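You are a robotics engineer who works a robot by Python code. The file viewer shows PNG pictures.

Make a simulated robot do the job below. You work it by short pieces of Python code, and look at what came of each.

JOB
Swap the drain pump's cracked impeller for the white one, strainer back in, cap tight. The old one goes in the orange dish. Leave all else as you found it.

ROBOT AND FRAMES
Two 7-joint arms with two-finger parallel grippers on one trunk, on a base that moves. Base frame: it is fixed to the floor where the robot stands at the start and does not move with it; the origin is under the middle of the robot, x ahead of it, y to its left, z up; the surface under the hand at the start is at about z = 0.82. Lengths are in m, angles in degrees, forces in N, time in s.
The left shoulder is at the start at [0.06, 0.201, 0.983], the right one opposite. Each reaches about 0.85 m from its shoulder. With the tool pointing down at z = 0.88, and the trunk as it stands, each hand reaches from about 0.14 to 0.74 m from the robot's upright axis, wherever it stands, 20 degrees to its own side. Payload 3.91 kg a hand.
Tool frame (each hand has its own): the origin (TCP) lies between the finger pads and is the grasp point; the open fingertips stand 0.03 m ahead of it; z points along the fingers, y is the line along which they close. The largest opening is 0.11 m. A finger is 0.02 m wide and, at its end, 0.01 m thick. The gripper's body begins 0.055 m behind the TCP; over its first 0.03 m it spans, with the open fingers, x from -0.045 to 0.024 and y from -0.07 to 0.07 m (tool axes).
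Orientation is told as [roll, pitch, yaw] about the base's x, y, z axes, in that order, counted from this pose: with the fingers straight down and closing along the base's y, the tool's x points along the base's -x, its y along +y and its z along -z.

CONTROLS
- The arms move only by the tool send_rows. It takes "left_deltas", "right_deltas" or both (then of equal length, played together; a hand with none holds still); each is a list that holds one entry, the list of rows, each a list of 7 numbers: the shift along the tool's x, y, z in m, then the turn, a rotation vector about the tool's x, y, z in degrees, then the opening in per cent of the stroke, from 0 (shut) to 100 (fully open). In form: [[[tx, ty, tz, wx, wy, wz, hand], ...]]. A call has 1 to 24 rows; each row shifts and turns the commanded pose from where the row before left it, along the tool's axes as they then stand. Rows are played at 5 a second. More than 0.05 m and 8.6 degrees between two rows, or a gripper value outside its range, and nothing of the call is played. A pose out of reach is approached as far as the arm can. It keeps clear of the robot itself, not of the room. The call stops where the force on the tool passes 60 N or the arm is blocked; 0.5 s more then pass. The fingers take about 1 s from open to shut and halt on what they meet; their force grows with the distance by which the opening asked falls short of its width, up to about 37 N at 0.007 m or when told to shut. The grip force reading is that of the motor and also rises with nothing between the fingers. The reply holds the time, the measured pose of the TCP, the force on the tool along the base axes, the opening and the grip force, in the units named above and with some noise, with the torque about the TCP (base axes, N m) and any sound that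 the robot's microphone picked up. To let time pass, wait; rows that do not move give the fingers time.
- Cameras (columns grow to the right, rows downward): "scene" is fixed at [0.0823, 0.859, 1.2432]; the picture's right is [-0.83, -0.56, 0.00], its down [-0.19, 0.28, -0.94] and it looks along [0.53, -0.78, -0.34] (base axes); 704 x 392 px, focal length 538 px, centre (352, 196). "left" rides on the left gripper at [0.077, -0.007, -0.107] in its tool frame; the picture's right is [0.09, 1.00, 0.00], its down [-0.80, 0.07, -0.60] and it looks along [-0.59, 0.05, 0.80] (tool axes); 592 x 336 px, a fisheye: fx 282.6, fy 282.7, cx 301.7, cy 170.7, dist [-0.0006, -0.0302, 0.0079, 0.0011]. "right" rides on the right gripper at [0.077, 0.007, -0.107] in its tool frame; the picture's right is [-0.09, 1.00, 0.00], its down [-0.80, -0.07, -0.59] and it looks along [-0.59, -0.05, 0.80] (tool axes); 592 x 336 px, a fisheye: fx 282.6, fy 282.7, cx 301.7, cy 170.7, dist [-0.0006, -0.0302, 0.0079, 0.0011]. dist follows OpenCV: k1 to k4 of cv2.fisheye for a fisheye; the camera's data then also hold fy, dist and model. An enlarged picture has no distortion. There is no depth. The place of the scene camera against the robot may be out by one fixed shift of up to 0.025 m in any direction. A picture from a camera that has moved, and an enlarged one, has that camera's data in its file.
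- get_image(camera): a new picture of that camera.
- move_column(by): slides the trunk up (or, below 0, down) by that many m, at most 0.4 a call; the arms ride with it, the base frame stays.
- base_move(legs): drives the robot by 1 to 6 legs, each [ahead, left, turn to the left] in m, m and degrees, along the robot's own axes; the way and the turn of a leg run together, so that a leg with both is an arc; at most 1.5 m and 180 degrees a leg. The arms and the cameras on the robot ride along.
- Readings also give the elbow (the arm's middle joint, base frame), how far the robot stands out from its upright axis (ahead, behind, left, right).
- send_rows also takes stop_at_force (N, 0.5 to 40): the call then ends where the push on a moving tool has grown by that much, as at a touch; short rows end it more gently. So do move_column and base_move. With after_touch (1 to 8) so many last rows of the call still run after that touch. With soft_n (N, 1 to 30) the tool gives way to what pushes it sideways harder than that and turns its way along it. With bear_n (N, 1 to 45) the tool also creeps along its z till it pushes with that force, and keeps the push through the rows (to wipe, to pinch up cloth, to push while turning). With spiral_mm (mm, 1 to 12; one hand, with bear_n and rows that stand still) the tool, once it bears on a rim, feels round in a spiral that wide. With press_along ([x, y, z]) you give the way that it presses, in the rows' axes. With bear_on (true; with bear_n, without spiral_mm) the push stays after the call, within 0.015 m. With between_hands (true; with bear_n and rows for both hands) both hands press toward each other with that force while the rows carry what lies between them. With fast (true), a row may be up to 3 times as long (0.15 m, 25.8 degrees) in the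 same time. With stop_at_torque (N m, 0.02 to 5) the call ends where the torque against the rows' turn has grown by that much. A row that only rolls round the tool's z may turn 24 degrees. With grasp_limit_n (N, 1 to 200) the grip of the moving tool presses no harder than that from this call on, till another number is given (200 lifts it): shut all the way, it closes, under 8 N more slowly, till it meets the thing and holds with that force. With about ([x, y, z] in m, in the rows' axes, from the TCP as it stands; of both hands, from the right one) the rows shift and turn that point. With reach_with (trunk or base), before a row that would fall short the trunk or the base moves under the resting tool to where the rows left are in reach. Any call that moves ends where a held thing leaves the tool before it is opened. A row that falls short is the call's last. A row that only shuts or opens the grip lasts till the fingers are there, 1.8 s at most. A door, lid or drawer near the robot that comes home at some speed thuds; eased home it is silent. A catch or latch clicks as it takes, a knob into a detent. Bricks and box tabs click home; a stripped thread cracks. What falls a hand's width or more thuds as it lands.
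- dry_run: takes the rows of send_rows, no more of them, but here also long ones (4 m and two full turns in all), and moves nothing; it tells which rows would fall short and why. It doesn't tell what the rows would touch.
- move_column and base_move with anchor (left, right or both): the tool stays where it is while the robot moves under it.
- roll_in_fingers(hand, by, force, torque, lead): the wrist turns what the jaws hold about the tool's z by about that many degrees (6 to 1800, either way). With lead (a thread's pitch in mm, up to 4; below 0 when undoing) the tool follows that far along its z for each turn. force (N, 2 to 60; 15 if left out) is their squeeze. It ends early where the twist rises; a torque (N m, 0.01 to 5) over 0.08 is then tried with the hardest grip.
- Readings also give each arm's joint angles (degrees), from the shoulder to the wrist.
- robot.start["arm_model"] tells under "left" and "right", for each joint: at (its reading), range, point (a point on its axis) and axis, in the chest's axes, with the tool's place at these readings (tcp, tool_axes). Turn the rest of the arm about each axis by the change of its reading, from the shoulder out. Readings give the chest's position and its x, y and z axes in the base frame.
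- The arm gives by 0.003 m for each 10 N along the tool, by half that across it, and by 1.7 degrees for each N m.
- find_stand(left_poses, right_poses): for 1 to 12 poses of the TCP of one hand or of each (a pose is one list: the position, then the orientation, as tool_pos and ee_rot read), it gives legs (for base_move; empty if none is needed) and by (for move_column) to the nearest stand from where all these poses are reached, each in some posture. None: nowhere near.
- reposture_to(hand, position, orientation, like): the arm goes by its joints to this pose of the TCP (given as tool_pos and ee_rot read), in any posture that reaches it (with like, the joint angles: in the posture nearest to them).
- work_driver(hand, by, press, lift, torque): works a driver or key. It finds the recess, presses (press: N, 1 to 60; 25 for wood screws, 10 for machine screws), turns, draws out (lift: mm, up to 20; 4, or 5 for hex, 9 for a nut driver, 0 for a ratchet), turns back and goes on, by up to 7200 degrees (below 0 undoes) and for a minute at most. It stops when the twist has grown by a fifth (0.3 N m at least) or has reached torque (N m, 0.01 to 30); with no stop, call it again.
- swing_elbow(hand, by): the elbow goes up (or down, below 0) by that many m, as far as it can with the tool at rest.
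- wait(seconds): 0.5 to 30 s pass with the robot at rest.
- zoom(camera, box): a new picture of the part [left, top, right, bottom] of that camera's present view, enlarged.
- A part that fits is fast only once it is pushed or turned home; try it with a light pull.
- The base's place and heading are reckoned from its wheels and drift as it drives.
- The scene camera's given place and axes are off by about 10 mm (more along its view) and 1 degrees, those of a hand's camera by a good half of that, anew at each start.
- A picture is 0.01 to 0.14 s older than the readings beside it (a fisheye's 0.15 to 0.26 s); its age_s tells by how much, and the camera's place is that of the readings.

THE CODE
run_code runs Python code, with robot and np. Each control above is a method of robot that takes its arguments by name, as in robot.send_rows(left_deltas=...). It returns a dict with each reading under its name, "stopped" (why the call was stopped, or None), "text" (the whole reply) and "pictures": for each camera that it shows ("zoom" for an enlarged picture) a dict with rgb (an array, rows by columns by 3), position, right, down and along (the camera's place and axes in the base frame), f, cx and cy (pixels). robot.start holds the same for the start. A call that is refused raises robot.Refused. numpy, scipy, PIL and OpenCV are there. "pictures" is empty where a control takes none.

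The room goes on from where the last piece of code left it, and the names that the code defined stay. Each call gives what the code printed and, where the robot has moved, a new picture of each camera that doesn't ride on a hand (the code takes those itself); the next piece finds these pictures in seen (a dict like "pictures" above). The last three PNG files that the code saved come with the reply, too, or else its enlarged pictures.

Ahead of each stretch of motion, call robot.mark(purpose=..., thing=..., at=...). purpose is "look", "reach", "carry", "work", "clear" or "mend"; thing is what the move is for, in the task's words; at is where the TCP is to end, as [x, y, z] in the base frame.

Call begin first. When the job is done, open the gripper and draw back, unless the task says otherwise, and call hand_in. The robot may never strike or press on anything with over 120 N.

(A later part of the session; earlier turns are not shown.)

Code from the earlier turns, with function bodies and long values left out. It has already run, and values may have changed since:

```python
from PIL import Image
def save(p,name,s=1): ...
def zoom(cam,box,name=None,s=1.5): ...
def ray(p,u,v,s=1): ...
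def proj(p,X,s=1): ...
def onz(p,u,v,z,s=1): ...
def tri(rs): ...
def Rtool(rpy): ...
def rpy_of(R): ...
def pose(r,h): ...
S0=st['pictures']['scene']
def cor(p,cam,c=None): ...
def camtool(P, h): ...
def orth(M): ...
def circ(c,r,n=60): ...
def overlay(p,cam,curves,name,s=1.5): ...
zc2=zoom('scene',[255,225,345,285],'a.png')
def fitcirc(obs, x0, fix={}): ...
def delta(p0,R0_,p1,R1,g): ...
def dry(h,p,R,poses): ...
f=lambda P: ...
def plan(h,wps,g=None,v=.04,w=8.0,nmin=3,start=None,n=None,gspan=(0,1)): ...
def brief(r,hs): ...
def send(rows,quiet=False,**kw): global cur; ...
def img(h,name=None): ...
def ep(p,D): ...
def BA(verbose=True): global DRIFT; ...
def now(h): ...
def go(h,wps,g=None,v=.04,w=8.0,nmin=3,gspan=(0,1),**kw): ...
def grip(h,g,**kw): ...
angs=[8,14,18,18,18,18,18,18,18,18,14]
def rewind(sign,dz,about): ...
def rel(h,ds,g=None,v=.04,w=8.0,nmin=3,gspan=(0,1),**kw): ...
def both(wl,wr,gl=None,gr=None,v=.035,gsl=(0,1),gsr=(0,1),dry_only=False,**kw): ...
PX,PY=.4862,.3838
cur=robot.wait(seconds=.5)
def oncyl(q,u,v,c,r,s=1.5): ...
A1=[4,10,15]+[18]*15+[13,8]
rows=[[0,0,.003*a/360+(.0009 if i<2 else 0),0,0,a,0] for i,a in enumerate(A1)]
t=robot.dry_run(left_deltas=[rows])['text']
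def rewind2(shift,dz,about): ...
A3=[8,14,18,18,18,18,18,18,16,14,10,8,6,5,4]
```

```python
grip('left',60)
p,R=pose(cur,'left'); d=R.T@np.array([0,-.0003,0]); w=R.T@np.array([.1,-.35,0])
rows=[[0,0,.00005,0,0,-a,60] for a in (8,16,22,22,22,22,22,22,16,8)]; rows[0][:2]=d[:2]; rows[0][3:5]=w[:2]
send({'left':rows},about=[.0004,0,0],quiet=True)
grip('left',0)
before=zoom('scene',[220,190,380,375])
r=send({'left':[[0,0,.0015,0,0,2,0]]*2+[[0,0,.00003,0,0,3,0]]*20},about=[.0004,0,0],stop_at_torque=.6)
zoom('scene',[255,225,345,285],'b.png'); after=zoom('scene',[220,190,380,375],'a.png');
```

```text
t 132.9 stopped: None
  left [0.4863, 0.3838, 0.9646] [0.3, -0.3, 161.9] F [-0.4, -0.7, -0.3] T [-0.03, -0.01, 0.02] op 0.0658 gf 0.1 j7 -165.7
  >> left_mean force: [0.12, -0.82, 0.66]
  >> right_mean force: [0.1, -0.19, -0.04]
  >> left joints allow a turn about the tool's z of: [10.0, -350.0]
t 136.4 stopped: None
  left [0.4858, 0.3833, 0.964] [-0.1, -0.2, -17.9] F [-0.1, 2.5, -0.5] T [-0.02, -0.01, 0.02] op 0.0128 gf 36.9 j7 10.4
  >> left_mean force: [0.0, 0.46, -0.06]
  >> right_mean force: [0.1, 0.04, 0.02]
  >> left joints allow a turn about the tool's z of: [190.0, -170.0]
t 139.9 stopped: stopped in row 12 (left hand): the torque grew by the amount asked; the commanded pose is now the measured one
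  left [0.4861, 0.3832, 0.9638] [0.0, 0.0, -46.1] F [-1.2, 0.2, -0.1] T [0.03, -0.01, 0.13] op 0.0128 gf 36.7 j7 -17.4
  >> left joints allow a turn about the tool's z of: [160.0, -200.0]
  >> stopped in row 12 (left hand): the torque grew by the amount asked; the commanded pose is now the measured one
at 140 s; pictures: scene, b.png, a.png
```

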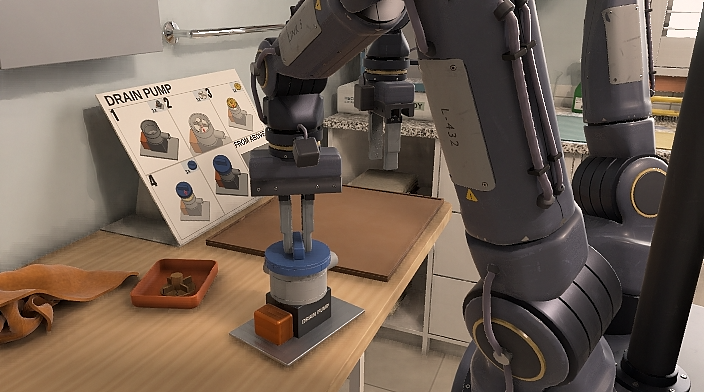

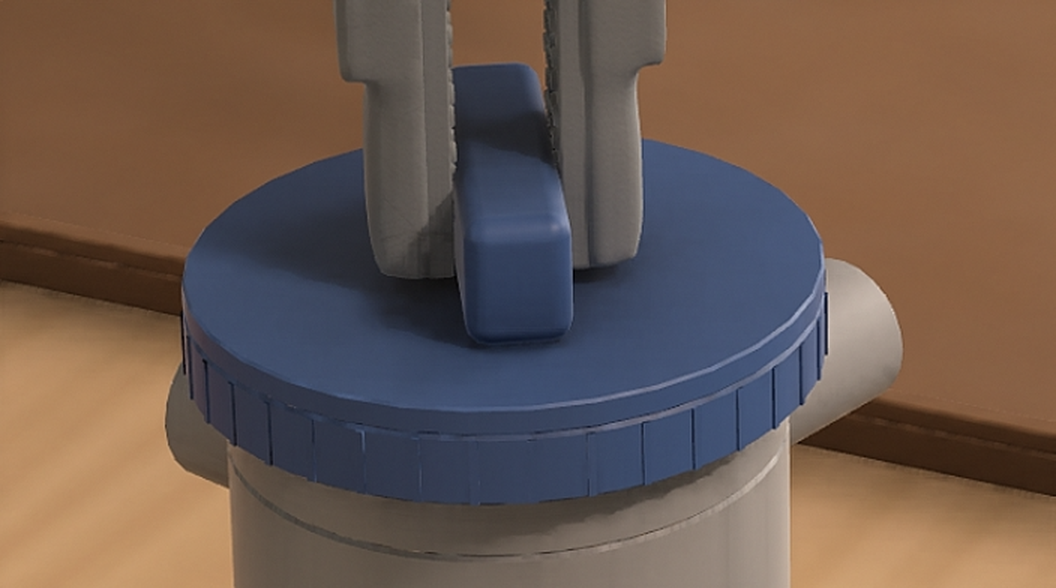

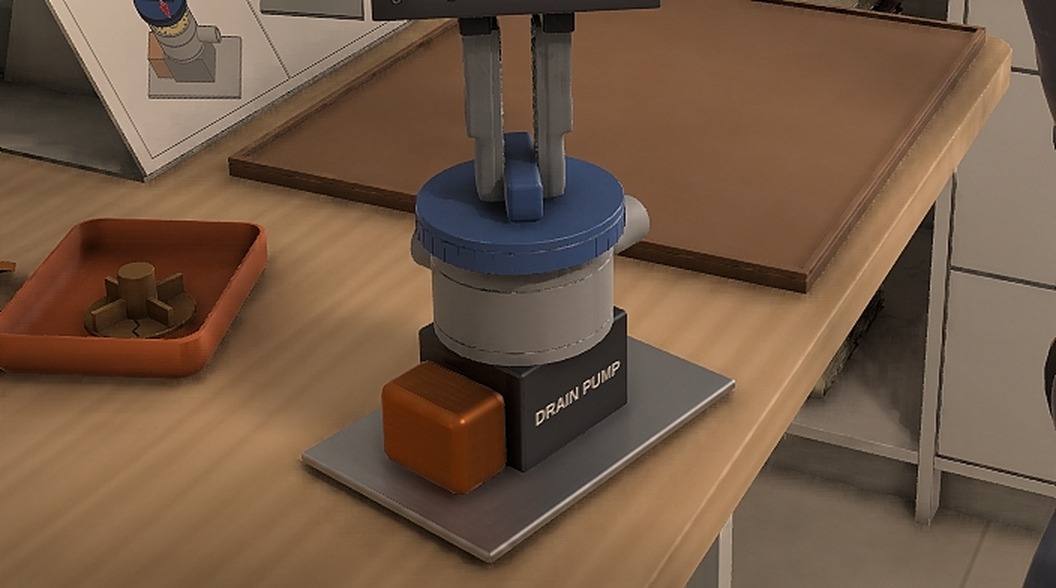

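```python
s11=zoom('scene',[255,225,345,285])
def prof(P,u0):
    a=P['rgb'].astype(float)[:,u0-18:u0+18]
    b=((a[...,2]-a[...,0])/a.sum(2)).mean(1); l=a.mean((1,2))
    seg=b[325:345]; th=(seg[:4].mean()+seg[-4:].mean())/2; i=np.where(seg<th)[0][0]; edge=325+i-1+(seg[i-1]-th)/(seg[i-1]-seg[i])
    return edge,np.round(l[364:376]),np.round(l[268:278])
print(prof(zc2,334));print(prof(s11,339))
Image.fromarray(np.hstack([zc2['rgb'][250:392,234:334],s11['rgb'][250:392,339:439]])).resize((1000,710),Image.LANCZOS).save('a.png')
```

```text
(np.float64(335.0377999569897), array([86., 86., 87., 87., 84., 94., 74., 67., 67., 70., 80., 89.]), array([73., 74., 74., 78., 79., 71., 63., 60., 61., 61.]))
(np.float64(335.4980702606931), array([ 90.,  92.,  93.,  94.,  95.,  88.,  73.,  92., 102., 101., 101.,  99.]), array([ 86.,  84.,  88., 100., 104.,  93.,  74.,  67.,  69.,  69.]))
at 140 s; pictures: a.png
```

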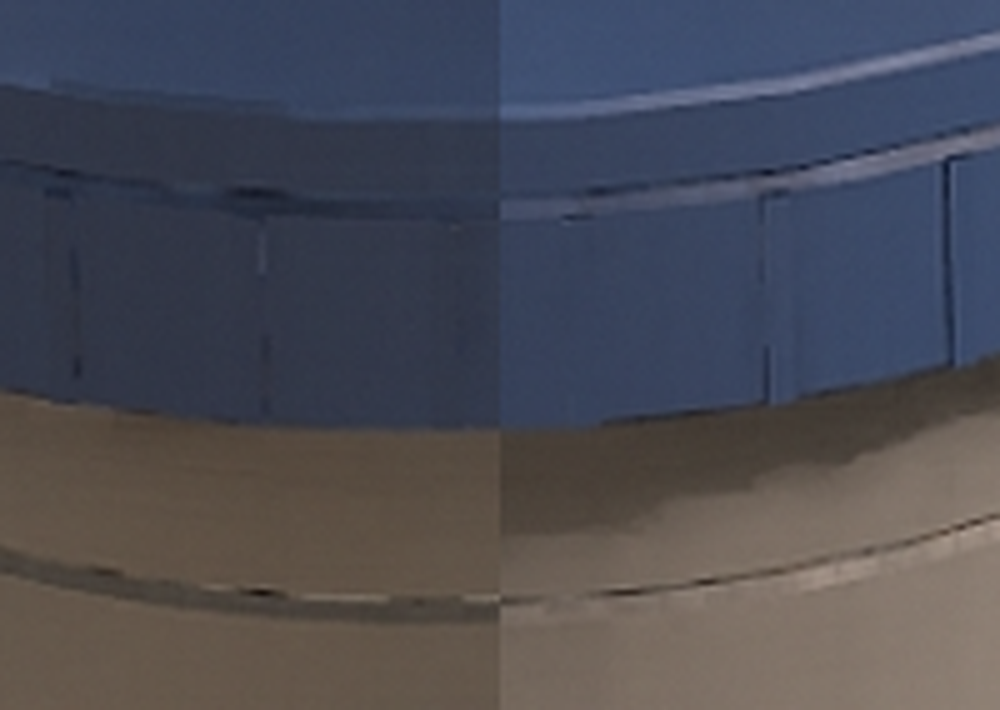

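```python
robot.mark(purpose='clear',thing="drain pump's cap",at=[.42,.47,1.08])
grip('left',45)
go('left',[[.486,.384,1.005,0,0,-46],[.42,.47,1.08,0,0,-46]],g=100,gspan=(.2,1),v=.035)
cur=robot.wait(seconds=.5)
Sf=img('scene'); Image.fromarray(np.vstack([S0['rgb'],Sf['rgb']])).resize((1056,1176),Image.LANCZOS).save('a.png')
zoom('scene',[110,215,390,380],'b.png'); img('left','l.png');
```

```text
t 140.7 stopped: None
  left [0.4862, 0.3829, 0.9643] [-0.1, -0.2, -46.5] F [0.3, 0.5, 1.1] T [0.0, 0.02, 0.0] op 0.0497 gf 0.0 j7 -17.8
  >> left_mean force: [-0.24, 0.26, -0.46]
  >> right_mean force: [0.25, -0.01, -0.18]
  >> left joints allow a turn about the tool's z of: [160.0, -200.0]
t 142.5 stopped: None
  left [0.4201, 0.4713, 1.0782] [-0.3, -0.3, -45.7] F [0.0, 0.4, 0.2] T [-0.01, -0.01, -0.01] op 0.1098 gf 0.1 j7 -33.4
  >> left joints allow a turn about the tool's z of: [140.0, -210.0]
at 143 s; pictures: scene, a.png, b.png, l.png
```

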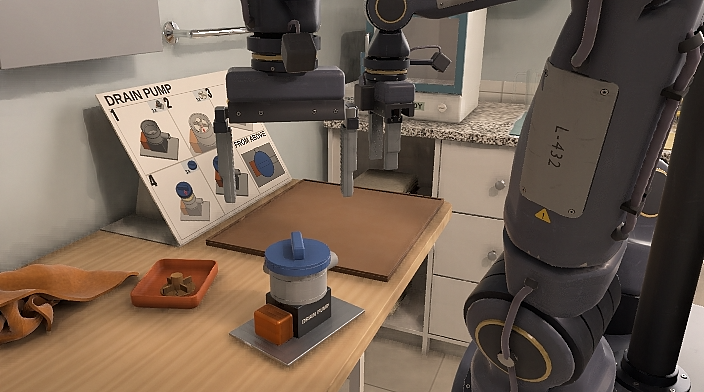

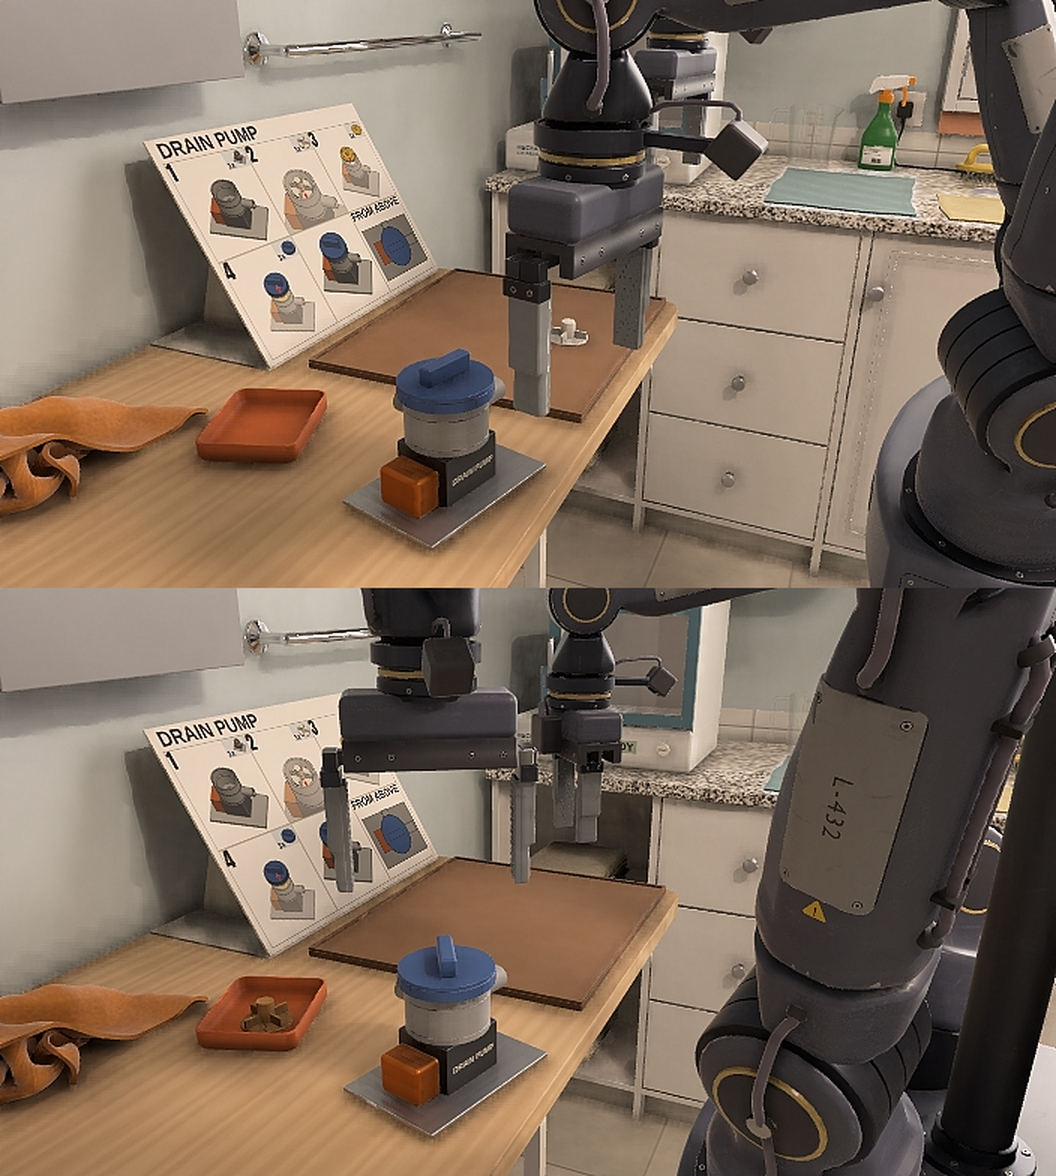

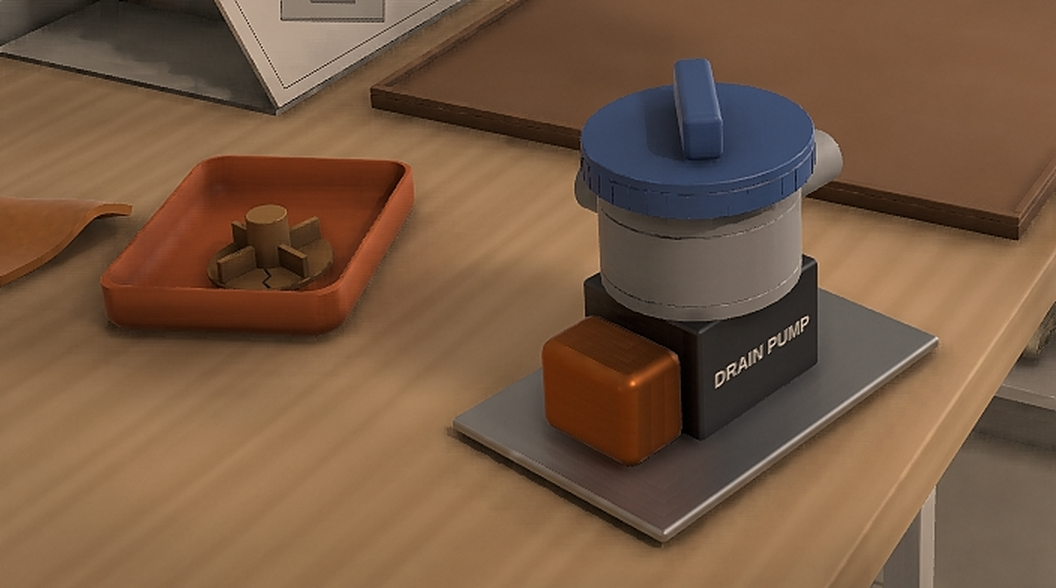

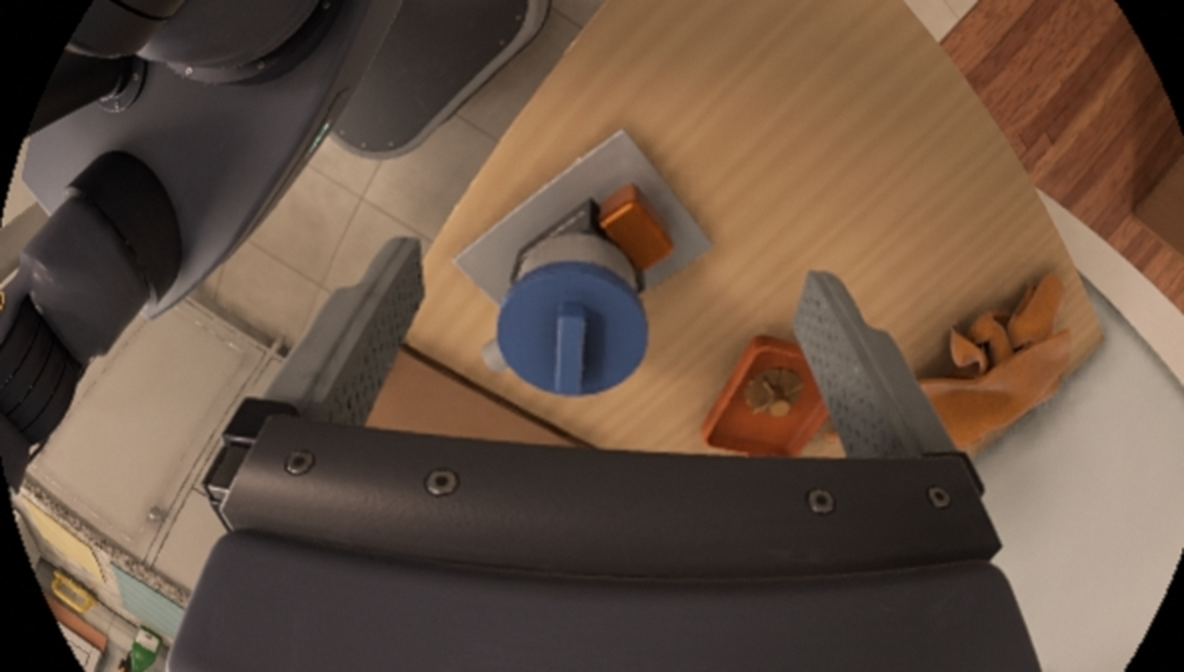

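Request:
hand_in()

```text
Handed in.
```

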